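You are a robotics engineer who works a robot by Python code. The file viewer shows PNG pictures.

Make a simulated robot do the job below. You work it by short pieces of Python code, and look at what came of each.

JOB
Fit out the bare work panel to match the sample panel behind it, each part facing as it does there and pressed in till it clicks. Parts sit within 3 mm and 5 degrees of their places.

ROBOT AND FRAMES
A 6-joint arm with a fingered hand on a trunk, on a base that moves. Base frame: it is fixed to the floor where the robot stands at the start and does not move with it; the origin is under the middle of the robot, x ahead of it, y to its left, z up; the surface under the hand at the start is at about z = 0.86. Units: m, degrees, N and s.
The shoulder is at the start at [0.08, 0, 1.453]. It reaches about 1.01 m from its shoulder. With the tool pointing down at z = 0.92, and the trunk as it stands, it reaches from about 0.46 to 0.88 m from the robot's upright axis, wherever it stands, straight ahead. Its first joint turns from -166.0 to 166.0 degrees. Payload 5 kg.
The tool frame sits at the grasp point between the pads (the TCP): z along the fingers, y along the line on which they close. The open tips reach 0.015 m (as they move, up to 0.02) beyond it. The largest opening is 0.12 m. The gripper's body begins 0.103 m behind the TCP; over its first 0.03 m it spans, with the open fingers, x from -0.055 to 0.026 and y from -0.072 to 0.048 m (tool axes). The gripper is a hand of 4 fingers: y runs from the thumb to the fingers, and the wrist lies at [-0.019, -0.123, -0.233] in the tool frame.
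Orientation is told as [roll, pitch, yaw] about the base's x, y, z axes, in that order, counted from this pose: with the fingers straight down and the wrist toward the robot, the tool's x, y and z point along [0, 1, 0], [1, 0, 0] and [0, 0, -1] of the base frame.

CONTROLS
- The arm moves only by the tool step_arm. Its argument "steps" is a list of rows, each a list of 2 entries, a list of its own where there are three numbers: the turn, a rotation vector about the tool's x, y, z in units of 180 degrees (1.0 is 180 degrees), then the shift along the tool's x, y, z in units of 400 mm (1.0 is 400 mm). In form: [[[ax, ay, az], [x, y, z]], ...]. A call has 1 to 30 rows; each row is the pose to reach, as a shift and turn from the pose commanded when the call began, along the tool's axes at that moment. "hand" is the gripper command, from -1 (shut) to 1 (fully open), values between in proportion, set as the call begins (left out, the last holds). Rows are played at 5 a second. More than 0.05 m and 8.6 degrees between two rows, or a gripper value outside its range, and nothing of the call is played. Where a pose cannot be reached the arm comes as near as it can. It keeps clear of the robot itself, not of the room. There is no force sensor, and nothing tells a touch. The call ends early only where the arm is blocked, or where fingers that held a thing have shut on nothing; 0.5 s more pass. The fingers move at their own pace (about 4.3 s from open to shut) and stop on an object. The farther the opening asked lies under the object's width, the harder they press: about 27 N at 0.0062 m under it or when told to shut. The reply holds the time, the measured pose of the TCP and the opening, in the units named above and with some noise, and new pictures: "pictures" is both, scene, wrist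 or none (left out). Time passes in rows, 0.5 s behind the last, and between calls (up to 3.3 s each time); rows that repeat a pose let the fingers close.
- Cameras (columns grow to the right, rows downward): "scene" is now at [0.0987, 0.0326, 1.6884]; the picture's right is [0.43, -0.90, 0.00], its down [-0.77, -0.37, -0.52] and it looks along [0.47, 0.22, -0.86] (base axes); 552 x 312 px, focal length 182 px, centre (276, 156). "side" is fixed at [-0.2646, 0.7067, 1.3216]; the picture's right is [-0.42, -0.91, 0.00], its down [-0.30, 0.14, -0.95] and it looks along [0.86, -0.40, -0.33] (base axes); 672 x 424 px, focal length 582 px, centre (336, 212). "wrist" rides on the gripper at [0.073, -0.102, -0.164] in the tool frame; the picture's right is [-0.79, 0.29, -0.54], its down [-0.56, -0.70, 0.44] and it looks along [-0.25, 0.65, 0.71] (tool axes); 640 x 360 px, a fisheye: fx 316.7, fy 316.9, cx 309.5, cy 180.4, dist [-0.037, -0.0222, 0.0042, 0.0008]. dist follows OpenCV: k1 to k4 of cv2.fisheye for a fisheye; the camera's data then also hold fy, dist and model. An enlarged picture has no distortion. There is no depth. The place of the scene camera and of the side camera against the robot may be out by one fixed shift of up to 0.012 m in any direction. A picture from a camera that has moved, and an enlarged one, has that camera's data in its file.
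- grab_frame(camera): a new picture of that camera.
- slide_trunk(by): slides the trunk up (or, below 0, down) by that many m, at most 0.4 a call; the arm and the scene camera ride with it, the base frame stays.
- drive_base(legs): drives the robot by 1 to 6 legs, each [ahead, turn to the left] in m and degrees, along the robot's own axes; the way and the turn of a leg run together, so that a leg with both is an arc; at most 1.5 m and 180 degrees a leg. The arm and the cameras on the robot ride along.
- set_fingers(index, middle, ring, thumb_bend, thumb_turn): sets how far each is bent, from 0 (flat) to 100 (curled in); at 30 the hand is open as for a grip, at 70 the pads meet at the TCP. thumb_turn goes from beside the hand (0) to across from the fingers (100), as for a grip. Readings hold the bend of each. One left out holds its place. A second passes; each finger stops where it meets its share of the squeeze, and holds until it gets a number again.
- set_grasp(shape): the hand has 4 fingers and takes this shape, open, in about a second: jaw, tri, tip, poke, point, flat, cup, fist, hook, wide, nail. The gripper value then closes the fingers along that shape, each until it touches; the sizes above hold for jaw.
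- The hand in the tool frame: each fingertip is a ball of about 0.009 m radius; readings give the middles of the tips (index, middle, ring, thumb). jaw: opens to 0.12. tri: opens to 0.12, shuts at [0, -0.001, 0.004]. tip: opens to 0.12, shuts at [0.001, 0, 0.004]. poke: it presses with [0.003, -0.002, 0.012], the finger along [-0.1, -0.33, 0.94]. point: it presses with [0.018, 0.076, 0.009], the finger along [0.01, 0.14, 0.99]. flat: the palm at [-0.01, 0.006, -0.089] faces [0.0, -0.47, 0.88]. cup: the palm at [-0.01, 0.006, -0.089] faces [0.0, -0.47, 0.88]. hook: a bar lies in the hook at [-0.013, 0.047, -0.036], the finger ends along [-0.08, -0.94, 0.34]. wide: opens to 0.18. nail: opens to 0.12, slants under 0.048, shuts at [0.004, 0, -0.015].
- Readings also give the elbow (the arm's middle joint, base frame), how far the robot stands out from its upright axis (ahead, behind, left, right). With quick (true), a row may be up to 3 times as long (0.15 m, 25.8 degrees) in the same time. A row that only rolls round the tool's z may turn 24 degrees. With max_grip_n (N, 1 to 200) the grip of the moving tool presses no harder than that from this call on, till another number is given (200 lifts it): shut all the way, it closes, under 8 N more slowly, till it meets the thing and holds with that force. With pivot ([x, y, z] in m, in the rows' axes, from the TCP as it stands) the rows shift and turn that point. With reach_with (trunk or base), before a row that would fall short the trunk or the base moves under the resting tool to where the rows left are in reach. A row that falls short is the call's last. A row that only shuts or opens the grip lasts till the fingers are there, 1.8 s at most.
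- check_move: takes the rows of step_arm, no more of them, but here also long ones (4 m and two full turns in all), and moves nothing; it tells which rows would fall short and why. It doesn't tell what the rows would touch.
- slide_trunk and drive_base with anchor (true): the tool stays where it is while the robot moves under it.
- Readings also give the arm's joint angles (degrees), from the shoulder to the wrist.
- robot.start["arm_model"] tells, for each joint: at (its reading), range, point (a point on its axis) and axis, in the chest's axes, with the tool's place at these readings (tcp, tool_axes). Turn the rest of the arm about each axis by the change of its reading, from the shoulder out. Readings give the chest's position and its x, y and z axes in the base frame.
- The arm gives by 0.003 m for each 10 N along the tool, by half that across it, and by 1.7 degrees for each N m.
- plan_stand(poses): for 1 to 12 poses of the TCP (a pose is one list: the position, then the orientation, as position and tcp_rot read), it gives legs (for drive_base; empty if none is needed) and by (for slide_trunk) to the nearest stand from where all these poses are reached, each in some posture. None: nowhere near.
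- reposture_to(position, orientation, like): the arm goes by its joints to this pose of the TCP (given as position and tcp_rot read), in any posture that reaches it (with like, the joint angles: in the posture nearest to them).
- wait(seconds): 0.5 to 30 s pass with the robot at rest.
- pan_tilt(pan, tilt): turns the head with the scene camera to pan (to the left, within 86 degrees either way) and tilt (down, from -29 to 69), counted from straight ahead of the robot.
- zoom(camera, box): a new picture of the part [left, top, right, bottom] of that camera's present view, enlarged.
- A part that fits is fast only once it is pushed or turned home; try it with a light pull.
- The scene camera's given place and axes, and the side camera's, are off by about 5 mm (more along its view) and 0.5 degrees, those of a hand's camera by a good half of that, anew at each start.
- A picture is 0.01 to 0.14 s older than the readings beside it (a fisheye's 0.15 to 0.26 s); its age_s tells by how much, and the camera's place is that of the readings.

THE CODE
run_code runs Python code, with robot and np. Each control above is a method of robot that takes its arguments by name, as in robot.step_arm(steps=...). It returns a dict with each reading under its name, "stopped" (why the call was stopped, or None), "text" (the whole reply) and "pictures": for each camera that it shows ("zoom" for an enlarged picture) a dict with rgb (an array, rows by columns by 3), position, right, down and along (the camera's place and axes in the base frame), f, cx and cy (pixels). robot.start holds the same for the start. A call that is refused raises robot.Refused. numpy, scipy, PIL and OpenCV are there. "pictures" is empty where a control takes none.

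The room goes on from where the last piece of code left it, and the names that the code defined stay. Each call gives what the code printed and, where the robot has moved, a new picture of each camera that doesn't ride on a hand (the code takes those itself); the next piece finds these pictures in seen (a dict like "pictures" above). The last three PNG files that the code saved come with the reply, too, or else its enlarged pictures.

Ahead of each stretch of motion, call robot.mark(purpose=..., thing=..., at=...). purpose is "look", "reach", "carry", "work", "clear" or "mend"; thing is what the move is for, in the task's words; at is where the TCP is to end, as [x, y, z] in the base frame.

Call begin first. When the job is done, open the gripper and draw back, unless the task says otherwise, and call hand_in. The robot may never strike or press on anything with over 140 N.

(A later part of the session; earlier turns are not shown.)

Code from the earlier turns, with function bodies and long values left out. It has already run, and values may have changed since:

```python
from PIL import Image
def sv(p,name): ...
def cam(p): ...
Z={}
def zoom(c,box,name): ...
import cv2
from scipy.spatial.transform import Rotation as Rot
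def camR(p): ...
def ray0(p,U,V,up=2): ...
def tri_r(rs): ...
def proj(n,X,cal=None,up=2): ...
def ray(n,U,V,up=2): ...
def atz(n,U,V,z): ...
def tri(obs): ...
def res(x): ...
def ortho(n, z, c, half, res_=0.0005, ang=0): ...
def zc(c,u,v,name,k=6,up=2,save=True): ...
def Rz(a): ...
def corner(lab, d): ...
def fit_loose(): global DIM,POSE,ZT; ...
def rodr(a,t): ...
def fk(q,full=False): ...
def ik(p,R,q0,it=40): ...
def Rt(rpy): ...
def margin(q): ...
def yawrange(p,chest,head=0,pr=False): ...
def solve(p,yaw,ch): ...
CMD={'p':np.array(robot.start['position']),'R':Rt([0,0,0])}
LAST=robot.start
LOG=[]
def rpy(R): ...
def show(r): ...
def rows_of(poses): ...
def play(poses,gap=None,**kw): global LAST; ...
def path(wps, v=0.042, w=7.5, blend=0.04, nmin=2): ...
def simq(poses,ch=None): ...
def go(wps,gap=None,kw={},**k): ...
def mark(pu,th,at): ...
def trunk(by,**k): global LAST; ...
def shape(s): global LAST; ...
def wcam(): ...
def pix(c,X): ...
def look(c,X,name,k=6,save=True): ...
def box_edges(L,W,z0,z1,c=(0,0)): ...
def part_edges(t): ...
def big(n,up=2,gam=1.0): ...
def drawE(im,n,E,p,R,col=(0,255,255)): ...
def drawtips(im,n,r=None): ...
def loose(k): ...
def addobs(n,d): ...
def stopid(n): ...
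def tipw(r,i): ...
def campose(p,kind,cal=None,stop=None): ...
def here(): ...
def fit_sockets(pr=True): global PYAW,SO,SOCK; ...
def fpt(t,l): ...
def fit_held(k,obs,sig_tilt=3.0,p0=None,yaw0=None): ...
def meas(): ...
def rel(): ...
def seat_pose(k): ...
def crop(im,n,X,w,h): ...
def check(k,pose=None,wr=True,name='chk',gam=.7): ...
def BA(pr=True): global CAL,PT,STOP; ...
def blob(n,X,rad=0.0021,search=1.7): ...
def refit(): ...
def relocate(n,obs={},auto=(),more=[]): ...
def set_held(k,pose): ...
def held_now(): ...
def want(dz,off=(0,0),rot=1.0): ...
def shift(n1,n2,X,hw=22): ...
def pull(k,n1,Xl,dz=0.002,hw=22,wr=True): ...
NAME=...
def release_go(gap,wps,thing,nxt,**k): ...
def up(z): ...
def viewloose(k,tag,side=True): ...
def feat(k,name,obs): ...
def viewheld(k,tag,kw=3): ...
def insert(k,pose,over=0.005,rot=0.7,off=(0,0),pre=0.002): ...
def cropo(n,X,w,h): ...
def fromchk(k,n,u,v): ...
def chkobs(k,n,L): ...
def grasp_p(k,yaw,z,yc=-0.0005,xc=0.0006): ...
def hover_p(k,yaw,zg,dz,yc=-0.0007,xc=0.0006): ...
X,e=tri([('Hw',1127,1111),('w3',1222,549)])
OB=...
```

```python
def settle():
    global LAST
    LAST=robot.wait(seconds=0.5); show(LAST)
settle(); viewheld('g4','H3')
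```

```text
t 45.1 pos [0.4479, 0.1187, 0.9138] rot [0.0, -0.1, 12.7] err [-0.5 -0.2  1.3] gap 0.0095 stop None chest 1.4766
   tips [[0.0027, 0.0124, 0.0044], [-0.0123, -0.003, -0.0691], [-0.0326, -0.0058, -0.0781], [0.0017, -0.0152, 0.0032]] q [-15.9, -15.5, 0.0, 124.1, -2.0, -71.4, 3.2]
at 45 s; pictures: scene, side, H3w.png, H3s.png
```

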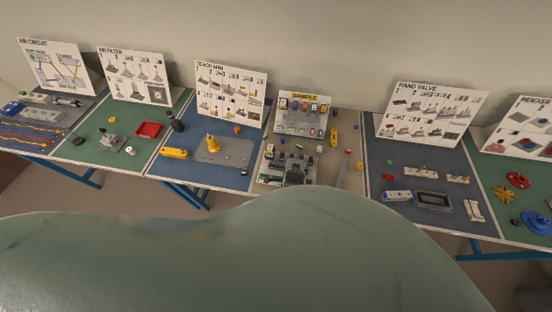

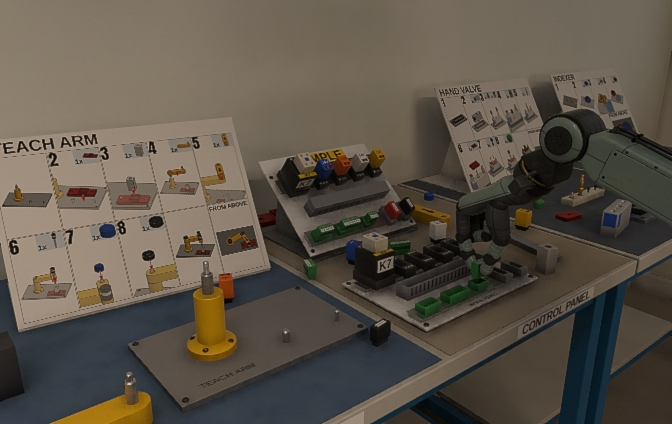

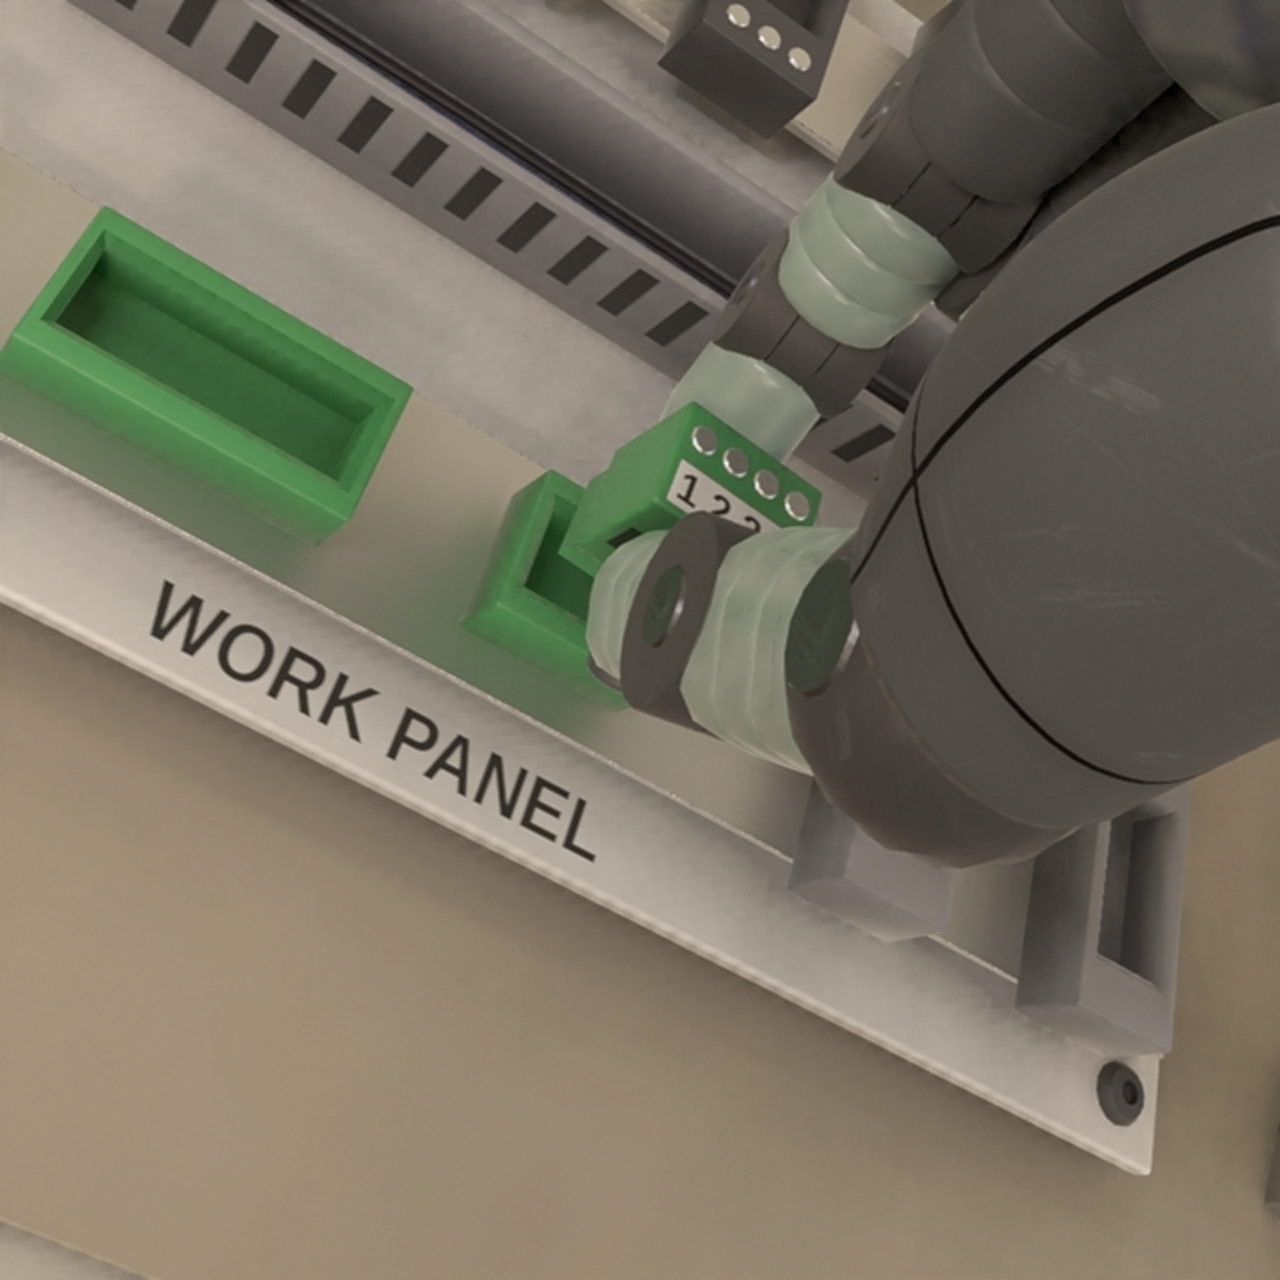

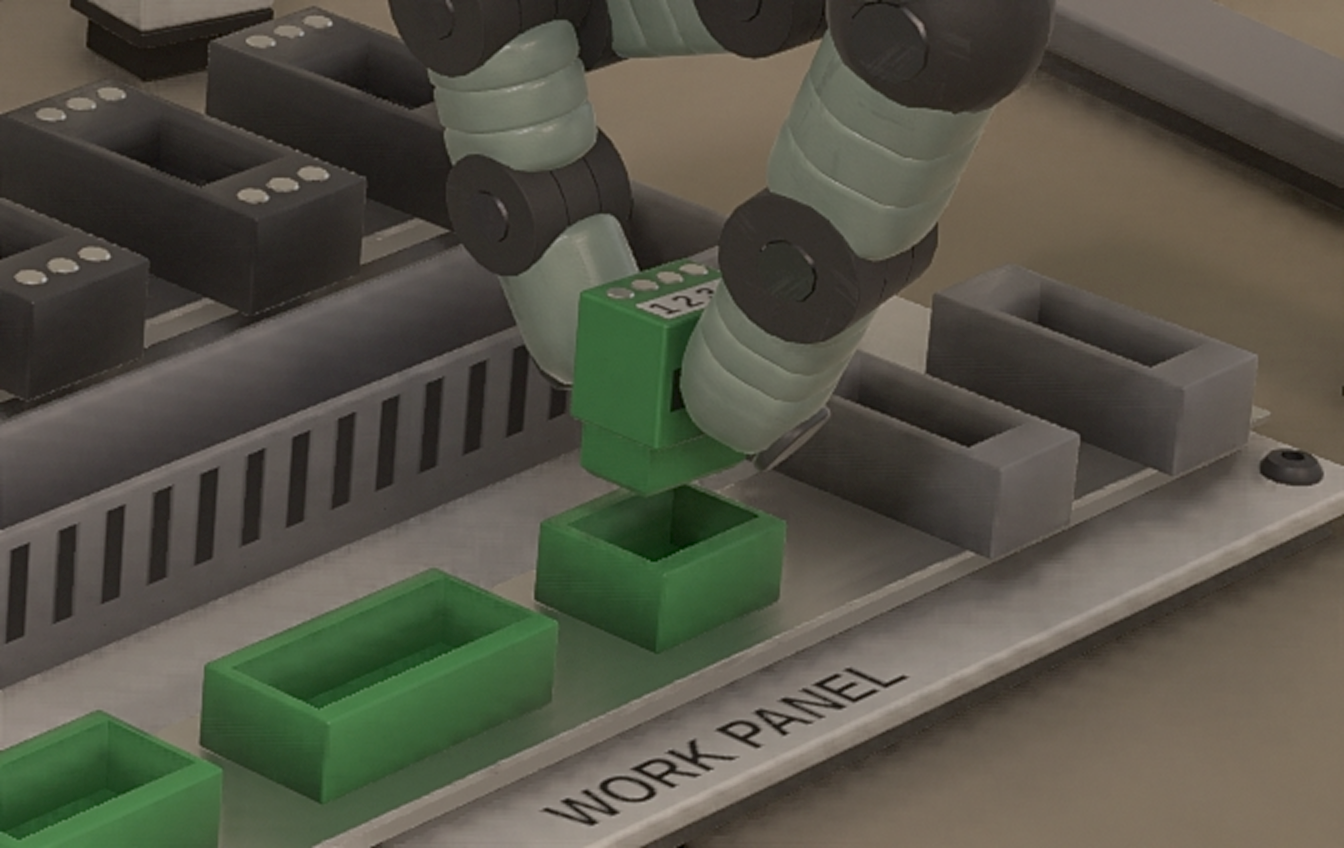

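```python
relocate('H3w',{'s2f':(769,37),'_g8BL':(105,206),'_g8BR':(414,389),'_g8FR':(348,522),'_g8FL':(13,333),'_g4BL':(551,470),'_g4FL':(491,602),'FR':(1130,1093)})
OB2=[('H3w',l,u-1,v-1) if n=='Hw' else ('H3s',l,u+1.5,v+.3) for n,l,u,v in OB]
gp=fit_held('g4',OB2,sig_tilt=6)
```

```text
reloc H3w ['s2f', '_g8BL', '_g8BR', '_g8FR', '_g8FL', '_g4BL', '_g4FL', 'FR'] [0.3  0.66 2.26] [-0.6  0.2  0.4 -0.1  1.1 -0.4  0.2  0.  -1.1  0.4 -0.2 -0.9  3.1  1.3 -0.6 -0.2]
g4 foot vs socket (back,left,up) mm [0.22 0.79 8.93] rot [ 1.48  1.83 -3.97] sd [0.2  0.2  0.12 0.42 0.42 0.51]
   res [ 1  0  0  1  0  1  1  2 -1  1  0  1 -1 -1 -2  0  0  0  0  1 -6  0  0 -1 -1  1 -1  0  2 -3 -1 -2  0  1 -1  0  0  6]
at 45 s; pictures: none, as the robot has not moved
```

```python
n1=insert('g4',gp,rot=0.9,over=0.0055)
```

```text
t 45.8 pos [0.4483, 0.1185, 0.9105] rot [-0.6, -1.1, 15.0] err [ 0.7  0.1 19.9] gap 0.0095 stop None chest 1.4766
   tips [[0.0027, 0.0124, 0.0044], [-0.0123, -0.003, -0.0691], [-0.0326, -0.0058, -0.0781], [0.0017, -0.0152, 0.0032]] q [-15.4, -16.2, 0.0, 123.9, -0.9, -69.6, 0.3]
t: 45.8
position: [0.4483, 0.1185, 0.9105]
tcp_rot: [-0.6, -1.1, 15.0]
finger_gap: 0.0095
shape: tip
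bend: [67.0, 100.0, 100.0, 66.0, 100.0]
fingertips: [[0.0027, 0.0124, 0.0044], [-0.0123, -0.003, -0.0691], [-0.0326, -0.0058, -0.0781], [0.0017, -0.0152, 0.0032]]
joint angles: [-15.4, -16.2, 0.0, 123.9, -0.9, -69.6, 0.3]
elbow: [0.0074, -0.0203, 1.076]
out of reach, approached as far as the arm can: row 3 (row 3: the arm would meet the robot's body; short by 0.004 m and 1.0 degrees)
joints allow a turn about the tool's z of: [0.0, -90.0]
trunk travel left (down, up): [-0.756, 0.084]
robot x, y, heading: [-0.0015, 0.0012, -0.0]
stands out: [0.503, 0.296, 0.338, 0.338]
chest position: [-0.0008, -0.0003, 1.4766]
chest axes: [[1.0, 0.0, 0.0001], [0.0, 1.0, 0.0], [-0.0001, 0.0, 1.0]]
head pan, tilt: [25.4, 58.9]
at 46 s; pictures: scene, side, chk.png
```

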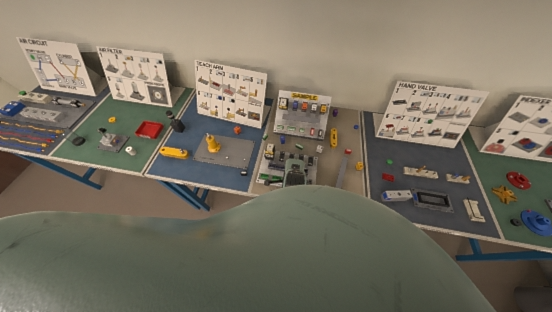

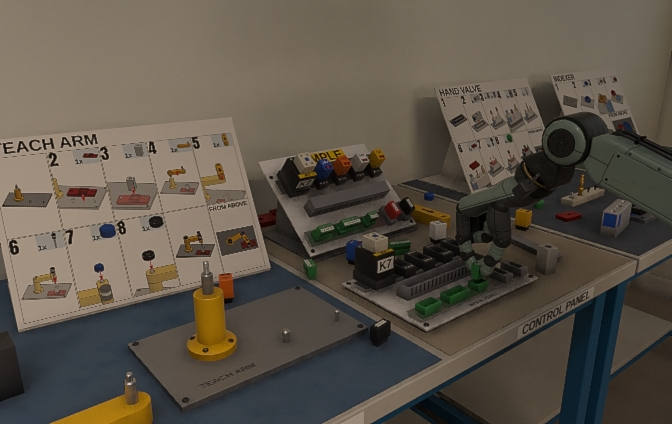

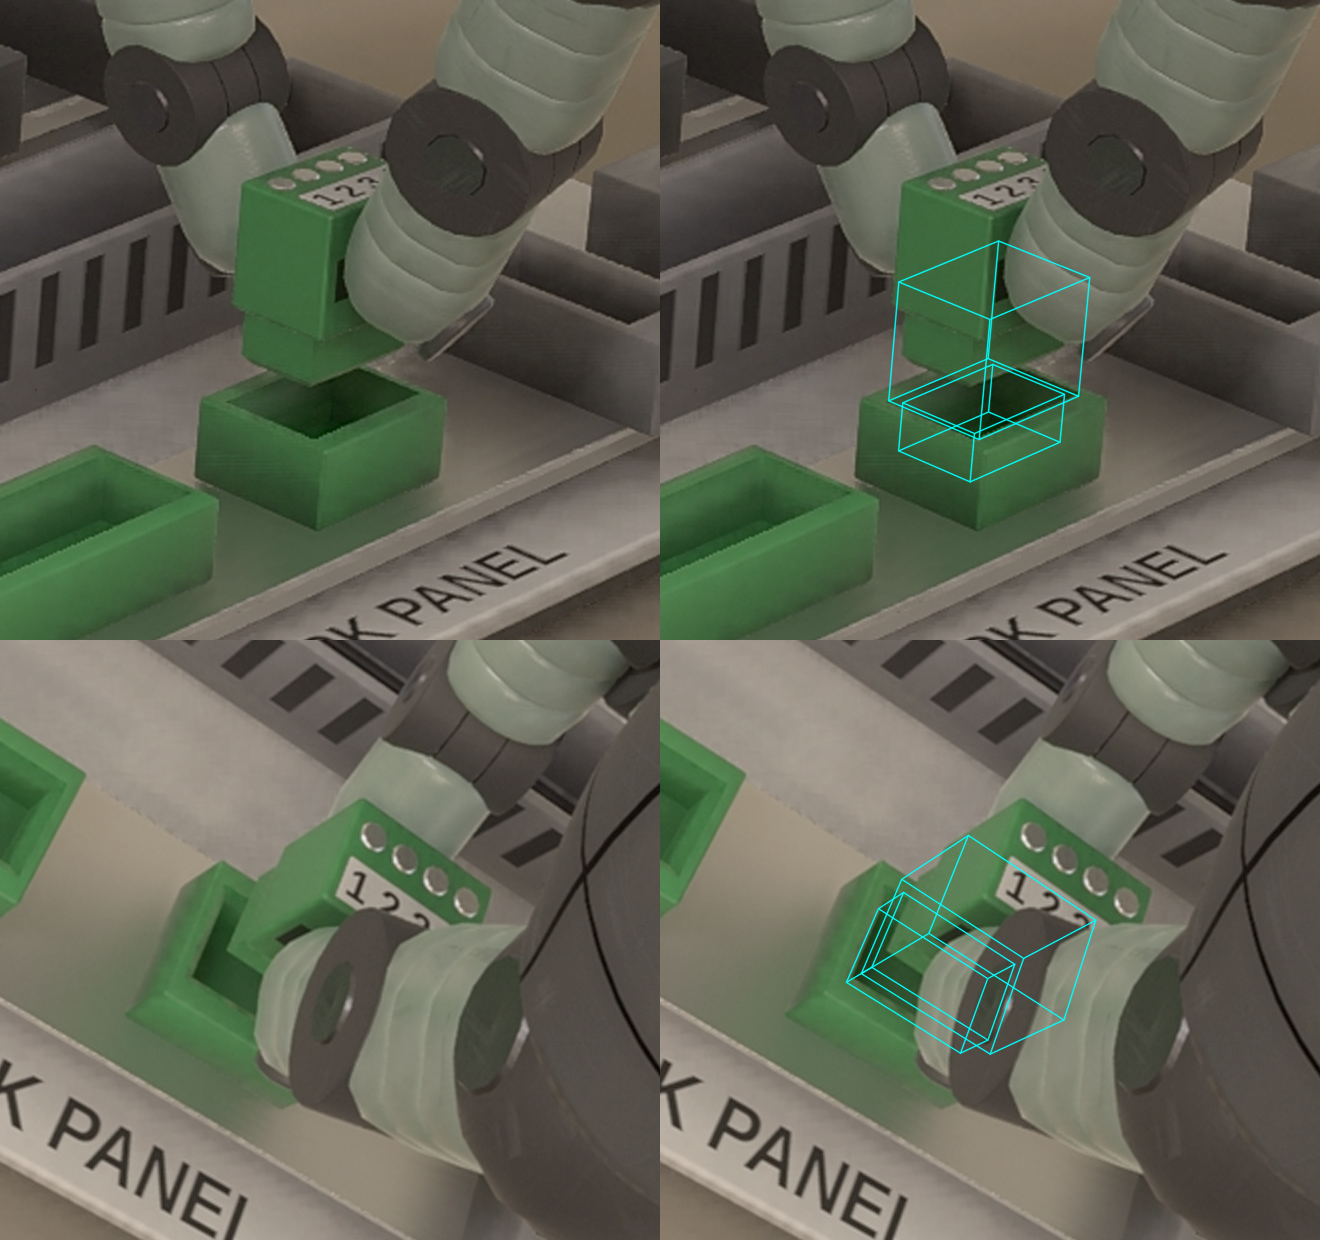

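```python
print(robot.check_move(steps=[[[0,0,0],[0,0,0]]]))
print(robot.check_move(steps=[[[0,0,0],[0,0,0.004/0.4]]]))
for ch in (1.36,1.38,1.40,1.42,1.44,1.48,1.52,1.555):
    print('chest',ch,end=': ')
    for nm,k,z,y in [('g4',"g4",.890,17.5),('g8','g8',.89,14.4),('g8+5','g8',.89,20),('red','red',.895,14.4),('black','black',.895,14.4),('red104','red',.925,104.4),('black104','black',.925,104.4),('red-75','red',.925,-75.6),('black-75','black',.925,-75.6),('g6','g6',.915,104.4),('cover','cover',.89,14.4)]:
        q,ok=solve(np.r_[SOCK[k][:2],z],y,ch); print(nm,np.round(q[[1,2,4]]).astype(int),end=' ')
    print()
```

```text
{'stopped': None, 'text': 'every row is in reach\nfingertips at the last pose, as now bent (base frame): [[0.461, 0.124, 0.905], [0.447, 0.106, 0.979], [0.451, 0.085, 0.988], [0.434, 0.116, 0.906]]', 'every row is in reach': '', 'fingertips at the last pose, as now bent (base frame)': [[0.461, 0.124, 0.905], [0.447, 0.106, 0.979], [0.451, 0.085, 0.988], [0.434, 0.116, 0.906]], 'pictures': {}}
{'stopped': None, 'text': "would fall short: row 1 (row 1: the arm would meet the robot's body; short by 0.004 m and 0.0 degrees; the last pose is in reach with the trunk moved by -0.05 m; with reach_with the robot looks for a place from which the rows are in reach)\nfingertips at the last pose, as now bent (base frame): [[0.461, 0.124, 0.901], [0.448, 0.106, 0.975], [0.451, 0.085, 0.984], [0.434, 0.116, 0.902]]", 'would fall short': "row 1 (row 1: the arm would meet the robot's body; short by 0.004 m and 0.0 degrees; the last pose is in reach with the trunk moved by -0.05 m; with reach_with the robot looks for a place from which the rows are in reach)", 'fingertips at the last pose, as now bent (base frame)': [[0.461, 0.124, 0.901], [0.448, 0.106, 0.975], [0.451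, 0.085, 0.984], [0.434, 0.116, 0.902]], 'pictures': {}}
chest 1.36: g4 [-10 136 -89] g8 [ -9 135 -90] g8+5 [ -9 135 -90] red [ -9 136 -91] black [ -7 135 -92] red104 [  15  113 -132] black104 [  18  110 -134] red-75 [   8  123 -129] black-75 [   7  124 -126] g6 [  11  117 -118] cover [ -1 128 -89] 
chest 1.38: g4 [-11 134 -86] g8 [-10 133 -86] g8+5 [-10 133 -86] red [-10 134 -87] black [ -9 132 -88] red104 [  14  111 -130] black104 [  16  108 -132] red-75 [   7  121 -127] black-75 [   6  122 -123] g6 [  10  115 -115] cover [ -3 125 -86] 
chest 1.4: g4 [-13 131 -82] g8 [-12 130 -83] g8+5 [-12 130 -82] red [-12 131 -83] black [-10 130 -85] red104 [  13  109 -127] black104 [  15  106 -130] red-75 [   5  119 -124] black-75 [   4  120 -121] g6 [   8  113 -113] cover [ -4 123 -82] 
chest 1.42: g4 [-14 129 -78] g8 [-13 128 -79] g8+5 [-13 128 -78] red [-13 129 -80] black [-11 127 -81] red104 [  12  107 -125] black104 [  14  104 -127] red-75 [   4  117 -122] black-75 [   3  118 -118] g6 [   7  111 -110] cover [ -5 120 -79] 
chest 1.44: g4 [-15 126 -74] g8 [-14 125 -75] g8+5 [-14 125 -74] red [-14 126 -76] black [-12 125 -78] red104 [  11  105 -123] black104 [  13  102 -125] red-75 [   3  115 -120] black-75 [   2  116 -116] g6 [   6  109 -108] cover [ -6 118 -75] 
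chest 1.48: g4 [-16 120 -67] g8 [-15 119 -68] g8+5 [-15 119 -67] red [-15 120 -69] black [-13 119 -71] red104 [   9  100 -118] black104 [  11   97 -120] red-75 [   1  110 -114] black-75 [   0  111 -111] g6 [   5  104 -103] cover [ -7 112 -68] 
chest 1.52: g4 [-16 113 -60] g8 [-15 113 -62] g8+5 [-15 113 -61] red [-16 114 -62] black [-14 112 -64] red104 [   8   94 -113] black104 [  11   91 -115] red-75 [   0  104 -109] black-75 [  -1  105 -105] g6 [  4  98 -97] cover [ -7 106 -62] 
chest 1.555: g4 [-16 107 -55] g8 [-15 107 -56] g8+5 [-15 107 -55] red [-15 108 -56] black [-14 107 -58] red104 [   8   89 -108] black104 [  10   85 -110] red-75 [   0   98 -105] black-75 [  -1  100 -101] g6 [  4  92 -93] cover [ -7 100 -56]
at 46 s; pictures: scene, side
```

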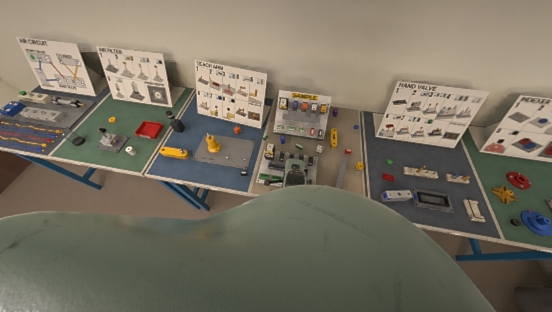

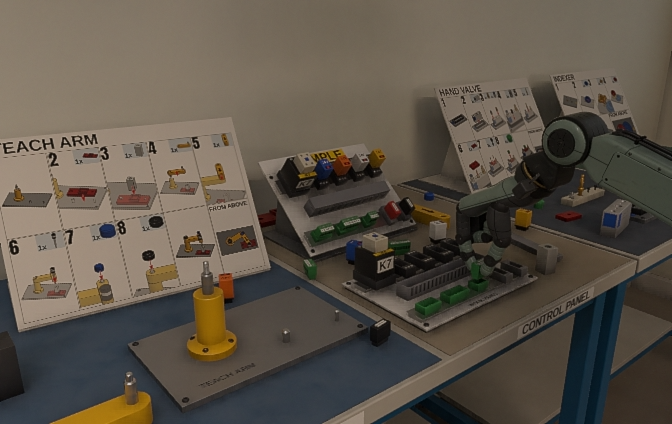

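```python
KEYF='fingertips at the last pose, as now bent (base frame)'
def sync(n=14,apply=True):
    rng=np.random.default_rng(1); A=[];B=[]; tips=np.array(LAST['fingertips'])
    for i in range(n):
        d=rng.normal(size=3)*0.25 if i%2==0 else -d*1.07
        r=robot.check_move(steps=[[[0,0,0],(d/0.4).tolist()]]); A+=list(tips+d); B+=r[KEYF]
    A=np.array(A);B=np.array(B); R,e=Rot.align_vectors(B-B.mean(0),A-A.mean(0)); R=R.as_matrix(); p=B.mean(0)-R@A.mean(0)
    print('cmd',p,rpy(R),'was',CMD['p'],rpy(CMD['R']),'rms',e/np.sqrt(len(A)))
    if apply: CMD['p'],CMD['R']=p,R
def play(poses,gap=None,**kw):
    global LAST
    if gap is not None: kw['hand']=float(np.clip(gap/0.06-1,-1,1))
    rows=rows_of(poses); c=robot.check_move(steps=rows)
    if 'every row is in reach' not in c: print(c['text']); raise RuntimeError('not played')
    r=robot.step_arm(steps=rows,**kw); CMD['p'],CMD['R']=np.array(poses[-1][0]),poses[-1][1]
    LAST=r; LOG.append((CMD['p'].copy(),CMD['R'].copy(),r)); show(r)
    if r['stopped'] or 'short' in r['text']: print(r['text']); sync(); raise RuntimeError('stopped')
    return r
sync()
mark('carry',NAME['g4'],CMD['p'])
trunk(-0.047,anchor=True); sync()
viewheld('g4','H4')
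```

```text
cmd [0.4492 0.1178 0.9094] [-0.9066 -1.2076 15.0185] was [0.4476 0.1184 0.8906] [-1.327  -1.6473 16.0101] rms 0.0006841704958985041
t 47.3 pos [0.4482, 0.1184, 0.9101] rot [-0.6, -1.1, 14.9] err [-1.   0.6  0.7] gap 0.0095 stop None chest 1.4303
   tips [[0.0027, 0.0124, 0.0044], [-0.0123, -0.003, -0.0691], [-0.0326, -0.0058, -0.0781], [0.0016, -0.015, 0.0026]] q [-15.4, -14.3, 0.0, 130.3, -0.9, -77.9, 0.2]
cmd [0.4492 0.1177 0.9095] [-0.9225 -1.1802 15.0365] was [0.4492 0.1178 0.9094] [-0.9066 -1.2076 15.0185] rms 0.0007617231404500715
at 47 s; pictures: scene, side, H4w.png, H4s.png
```

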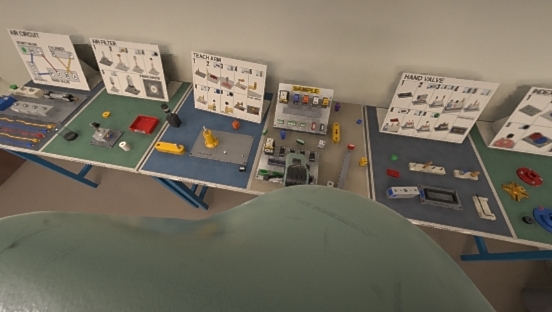

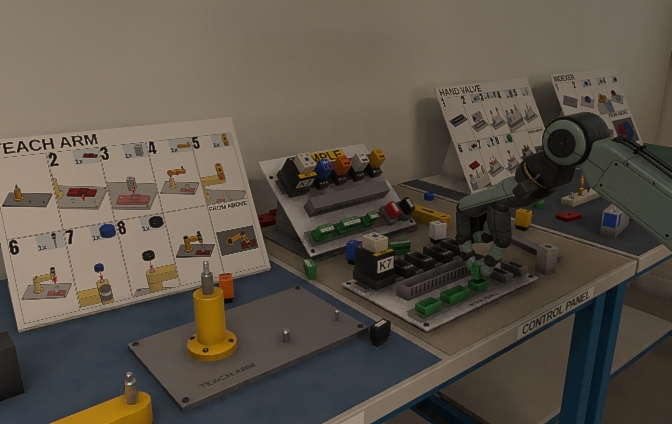

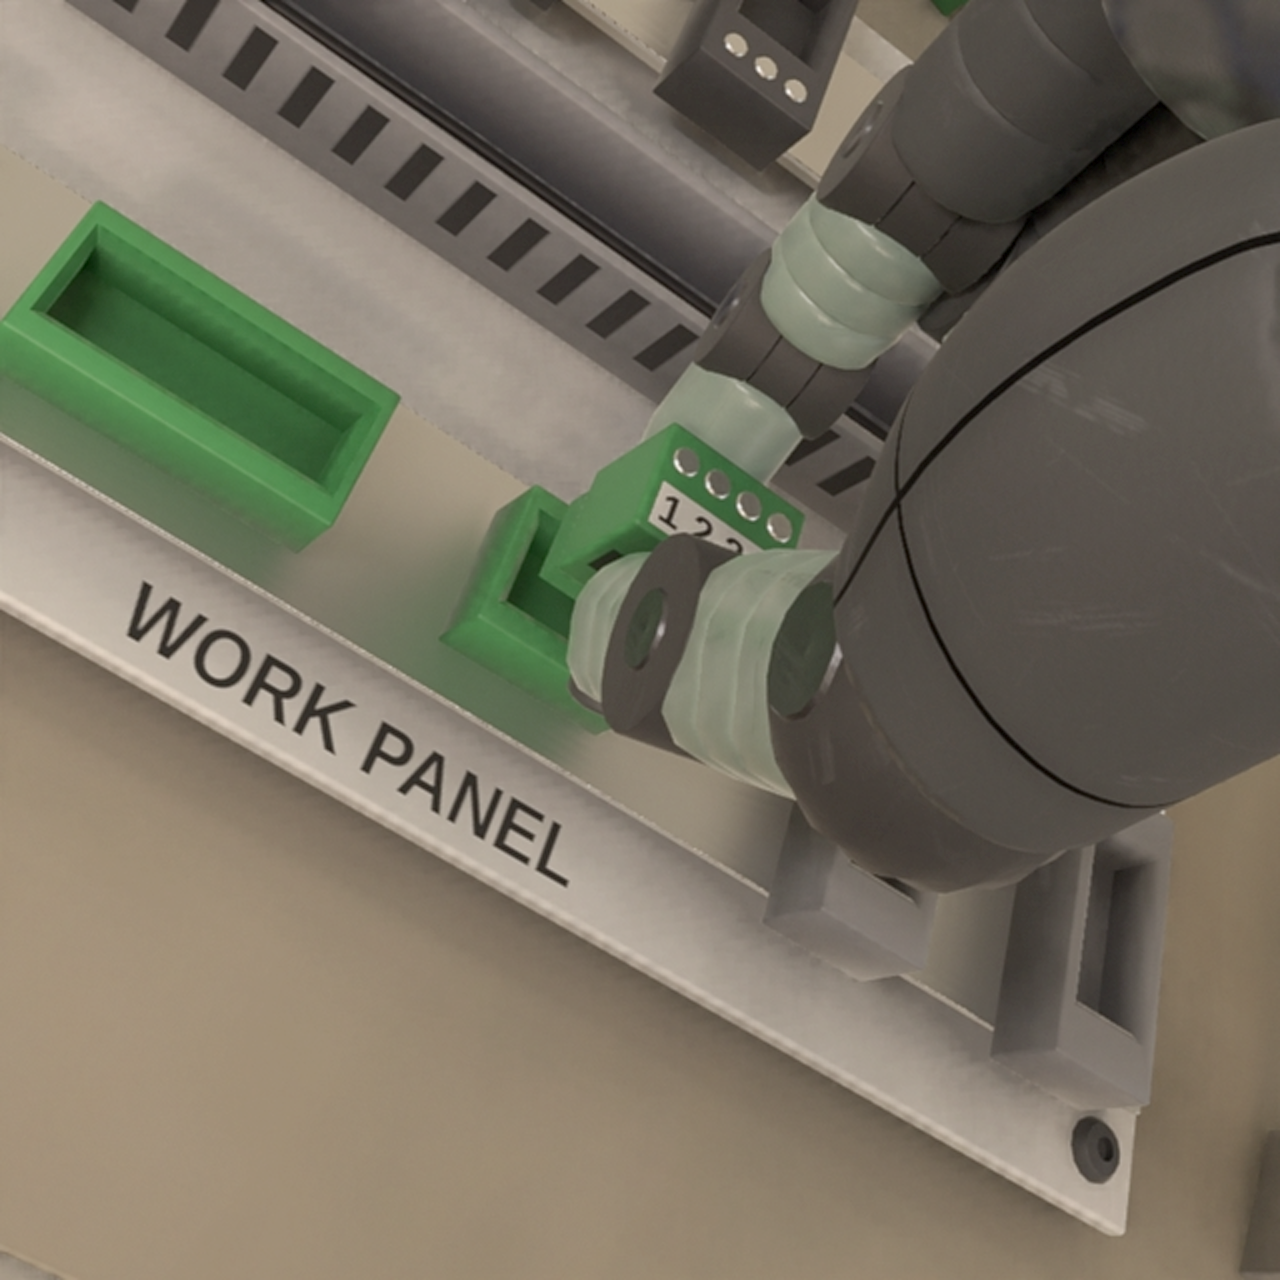

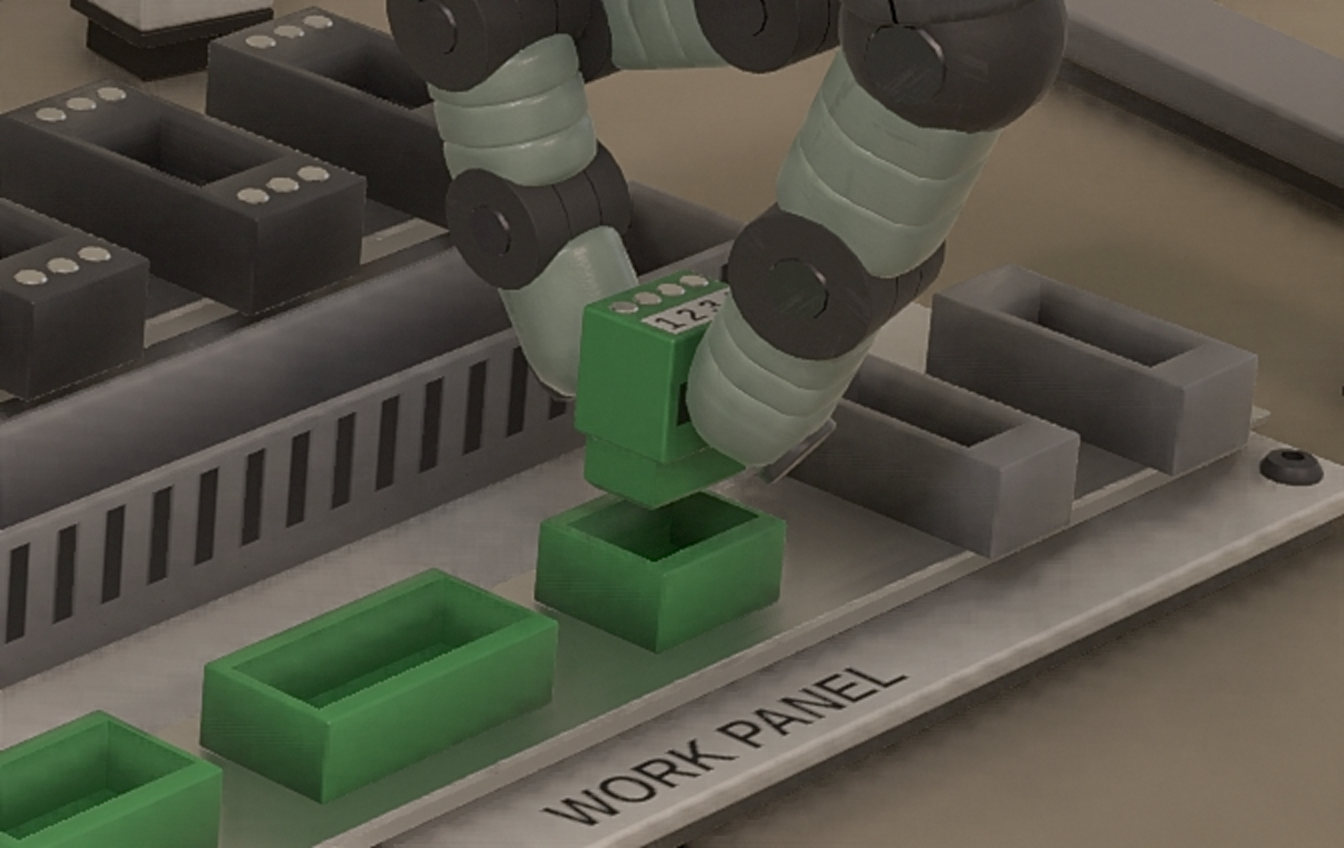

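```python
relocate('H4w',{'s2f':(766,68),'_g8BL':(99,201),'_g8BR':(401,398),'_g8FR':(330,529),'_g4BL':(536,485),'_g4FL':(472,616),'FR':(1105,1150)})
gp=fit_held('g4',[('H4w','d1',686,462),('H4w','d2',718,483),('H4w','d3',749,505),('H4w','d4',780,527),('H4w','lBL',664,481),('H4w','lFL',647,521),('H4s','d1',622,307),('H4s','d2',647,298),('H4s','d3',671,290),('H4s','d4',695,281),('H4s','lBL',641,321),('H4s','lFL',672,334),('H4s','bFL',664,463),('H4s','bBL',574,429),('H4s','fFL',652,510),('H4s','fBL',584,480),('H4s','tBL',583,306),('H4w','tBL',675,424)],sig_tilt=6)
if np.linalg.norm((gp[0]-SOCK['g4'])[:2])<0.0015: n1=insert('g4',gp,rot=0.9,over=0.0055)
```

```text
reloc H4w ['s2f', '_g8BL', '_g8BR', '_g8FR', '_g4BL', '_g4FL', 'FR'] [ 1.63 -0.93  1.92] [-1.2 -0.1  0.  -0.1  1.  -0.2  0.4 -0.8 -0.3 -0.4  2.9  1.  -0.4  0.3]
g4 foot vs socket (back,left,up) mm [ 0.26 -0.11  6.93] rot [ 0.63  1.5  -1.5 ] sd [0.24 0.27 0.13 0.51 0.44 0.56]
   res [ 1  0  0  2  0  3  0  3  0  2  0  1 -1 -1 -2  0 -2  0 -2  0 -3 -1  0  0 -1  1  0 -1  3 -2  0 -1 -1  1 -1  0]
t 49.2 pos [0.4481, 0.1193, 0.9001] rot [-1.4, -3.2, 16.5] err [-0.3  1.5 10.5] gap 0.0101 stop None chest 1.4306
   tips [[0.0027, 0.0124, 0.0044], [-0.0106, -0.0033, -0.0693], [-0.0326, -0.0058, -0.0781], [0.0016, -0.015, 0.0026]] q [-15.5, -16.0, 0.0, 128.9, -0.5, -72.8, -1.4]
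at 49 s; pictures: scene, side, chk.png
```

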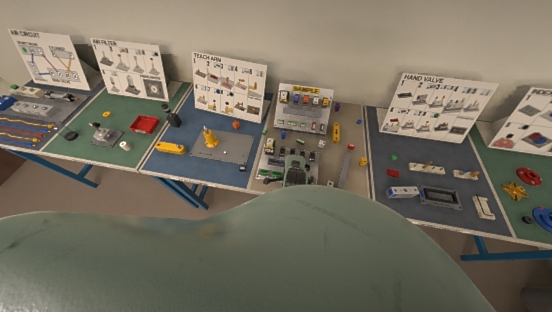

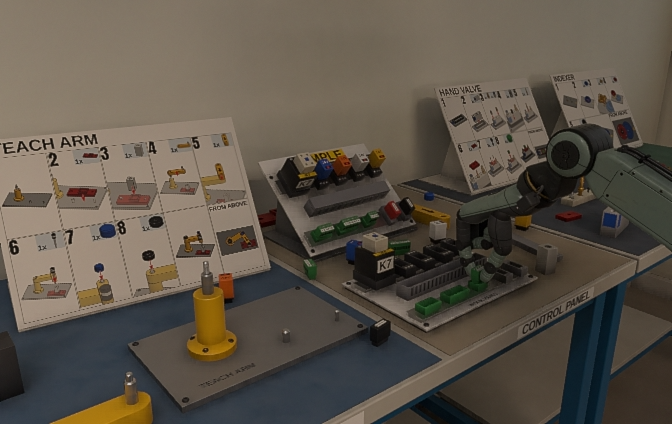

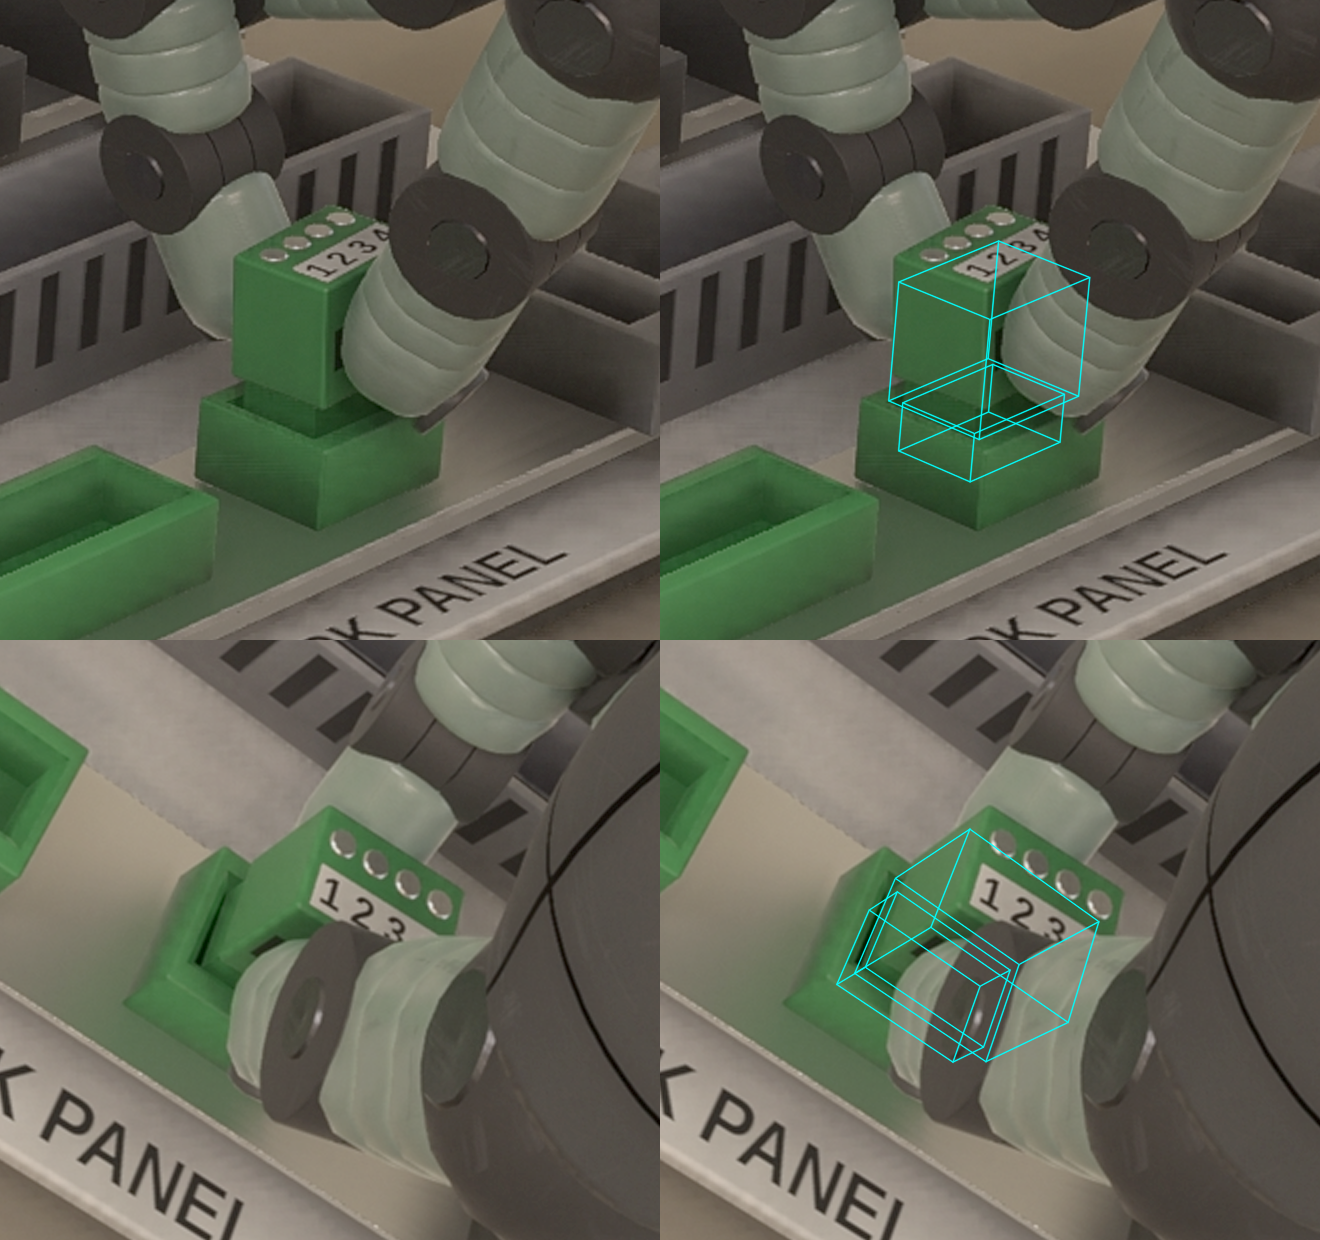

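```python
for n in(n1+'w',): Image.fromarray(big(n,gam=.75)).save('a.png')
look('side',SOCK['g4']+[0,0,.008],'sb',k=12,save=False); Image.fromarray(big('sb',gam=.7)).save('sb.png')
im=np.hstack([ortho(n,SOCK['g4'][2],SOCK['g4'],[.016,.02],0.00006,PYAW) for n in('r1','C4')]).copy()
for o in(0,666):
    for v in(-10,0,10): cv2.line(im,(int(o+333+v/.06),0),(int(o+333+v/.06),533),(255,255,0),1)
    for v in(-6,0,6): cv2.line(im,(o,int(266+v/.06)),(o+666,int(266+v/.06)),(255,255,0),1)
Image.fromarray(im).save('b.png')
```

```text
at 49 s; pictures: a.png, sb.png, b.png
```

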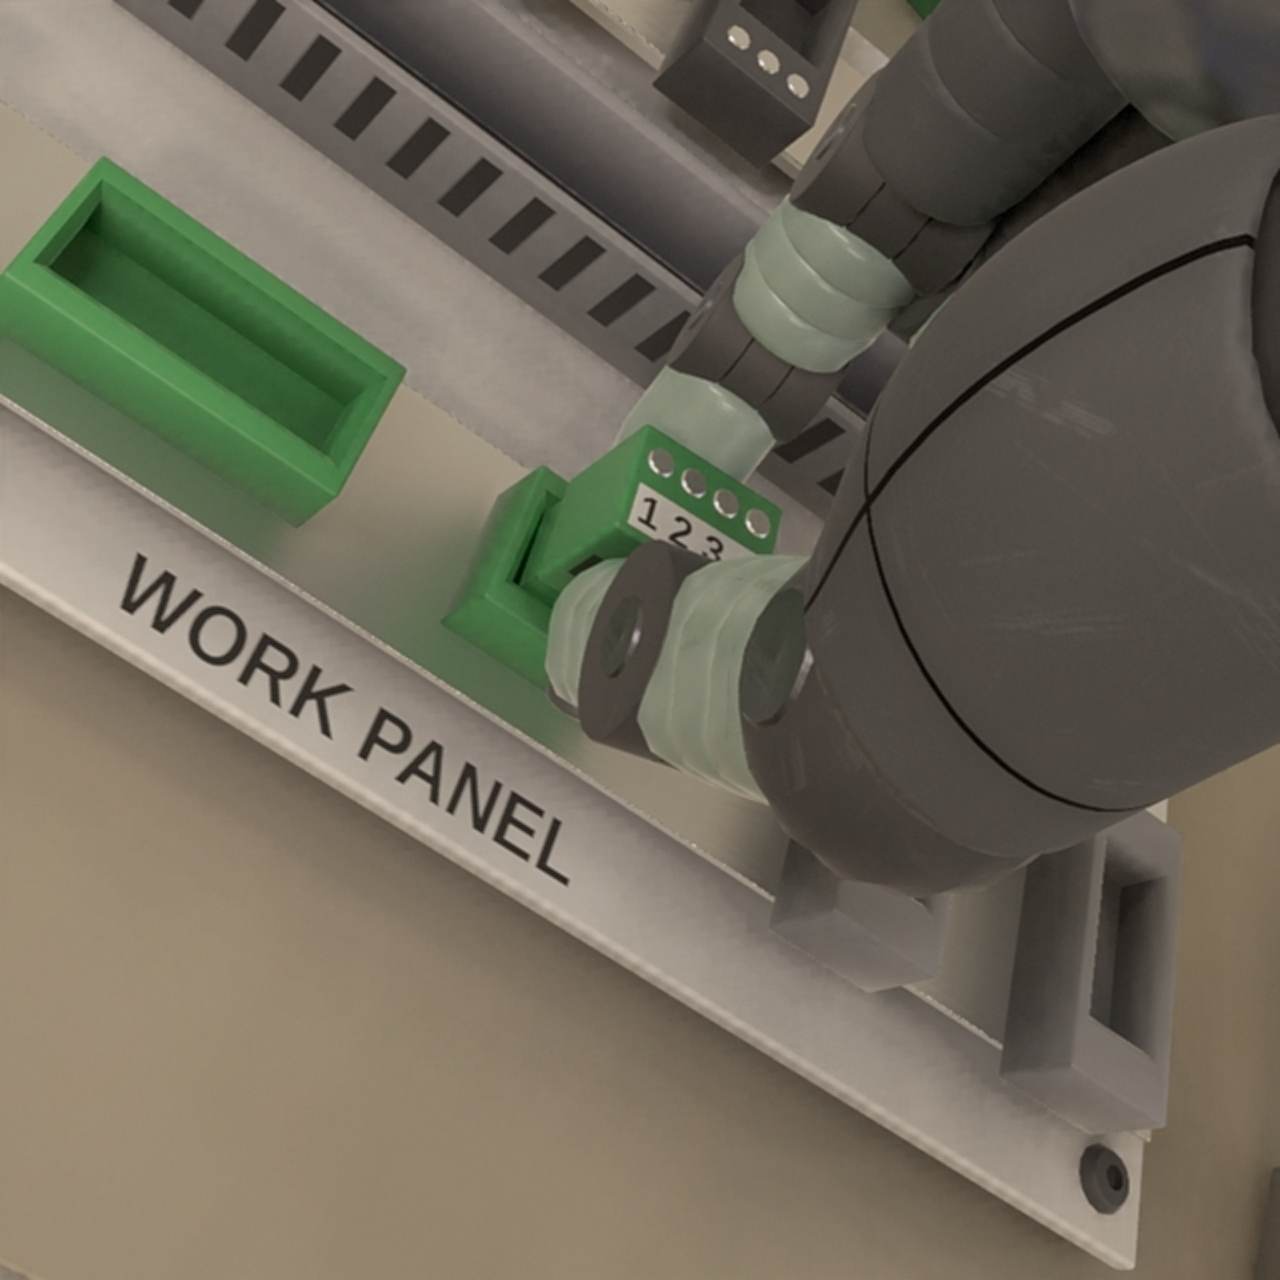

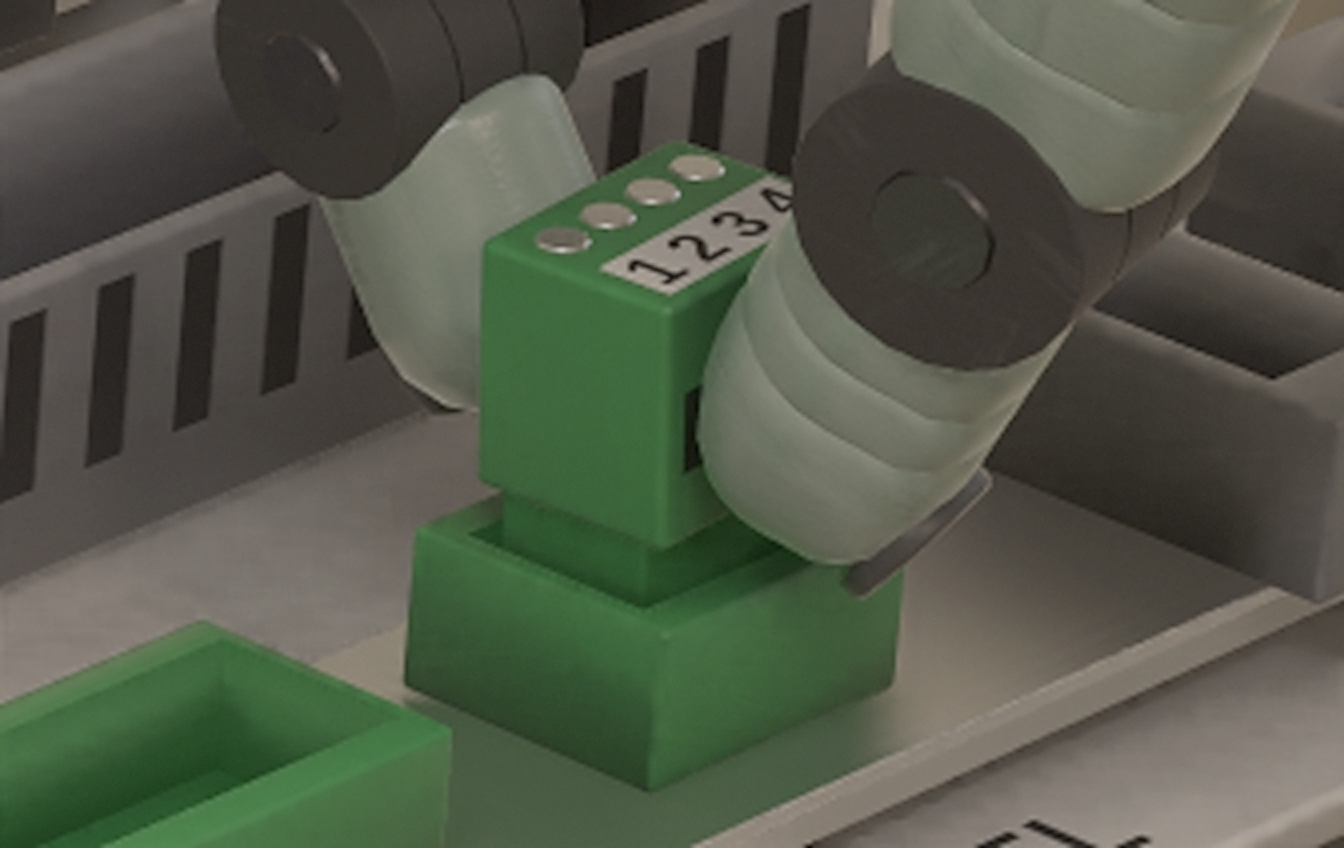

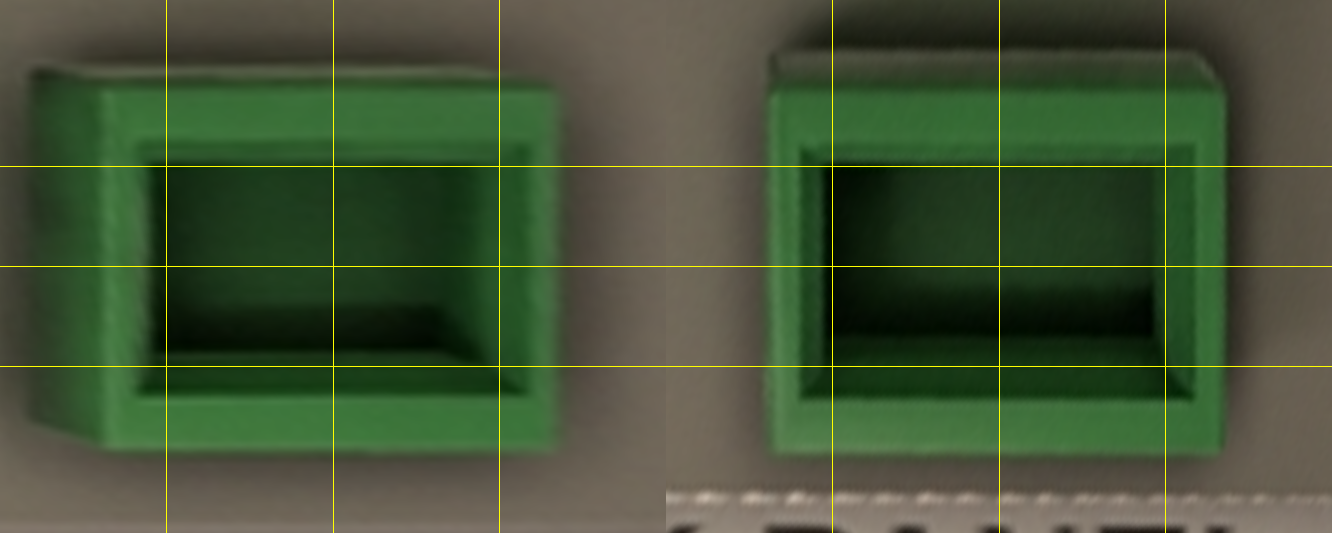

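```python
n=n1+'w'
relocate(n,{'s2f':(768,61),'_g8BL':(103,156),'_g8BR':(407,370),'_g8FR':(335,498),'_g4BL':(543,465),'_g4FL':(477,594),'FR':(1115,1178)})
gp2=fit_held('g4',[(n,'d1',661,463),(n,'d2',694,483),(n,'d3',726,503),(n,'d4',757,523),(n,'lBL',641,483),(n,'lFL',627,523),('sb','d1',563,239),('sb','d2',608,215),('sb','d3',652,191),('sb','d4',697,167),('sb','lBL',600,268),('sb','lFL',667,296),('sb','bFL',658,551),('sb','bBL',478,478),('sb','tBL',484,241),(n,'tBL',647,424)],sig_tilt=10)
print(CMD['p'],rpy(CMD['R']))
```

```text
reloc c9w ['s2f', '_g8BL', '_g8BR', '_g8FR', '_g4BL', '_g4FL', 'FR'] [0.65 0.98 1.72] [-1.  -0.3  0.  -0.   0.8  0.1  0.4 -0.3 -0.6 -0.4  3.7  1.5 -0.6  0.1]
g4 foot vs socket (back,left,up) mm [ 1.76 -2.73 -3.54] rot [-3.67  0.75  1.38] sd [0.19 0.21 0.1  0.37 0.36 0.34]
   res [ 1  0  0  1  0  2  2  2 -2  1 -2  0 -2 -2 -2  0  0  1  0  1 -2 -1  1  0  3 -3 -2 -2 -1  1  0  3]
[0.4484 0.1178 0.8896] [-1.5247 -2.5199 16.4044]
at 49 s; pictures: none, as the robot has not moved
```

```python
settle(); viewheld('g4','H5'); look('scene',SOCK['g4'],'H5c')
```

```text
t 49.7 pos [0.4481, 0.1192, 0.9] rot [-1.5, -3.2, 16.5] err [-0.3  1.4 10.4] gap 0.0104 stop None chest 1.4305
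   tips [[0.0027, 0.0124, 0.0044], [-0.0106, -0.0033, -0.0693], [-0.0326, -0.0058, -0.0781], [0.0016, -0.015, 0.0026]] q [-15.6, -16.0, 0.0, 129.0, -0.6, -72.8, -1.3]
at 50 s; pictures: scene, side, H5w.png, H5s.png, H5c.png
```

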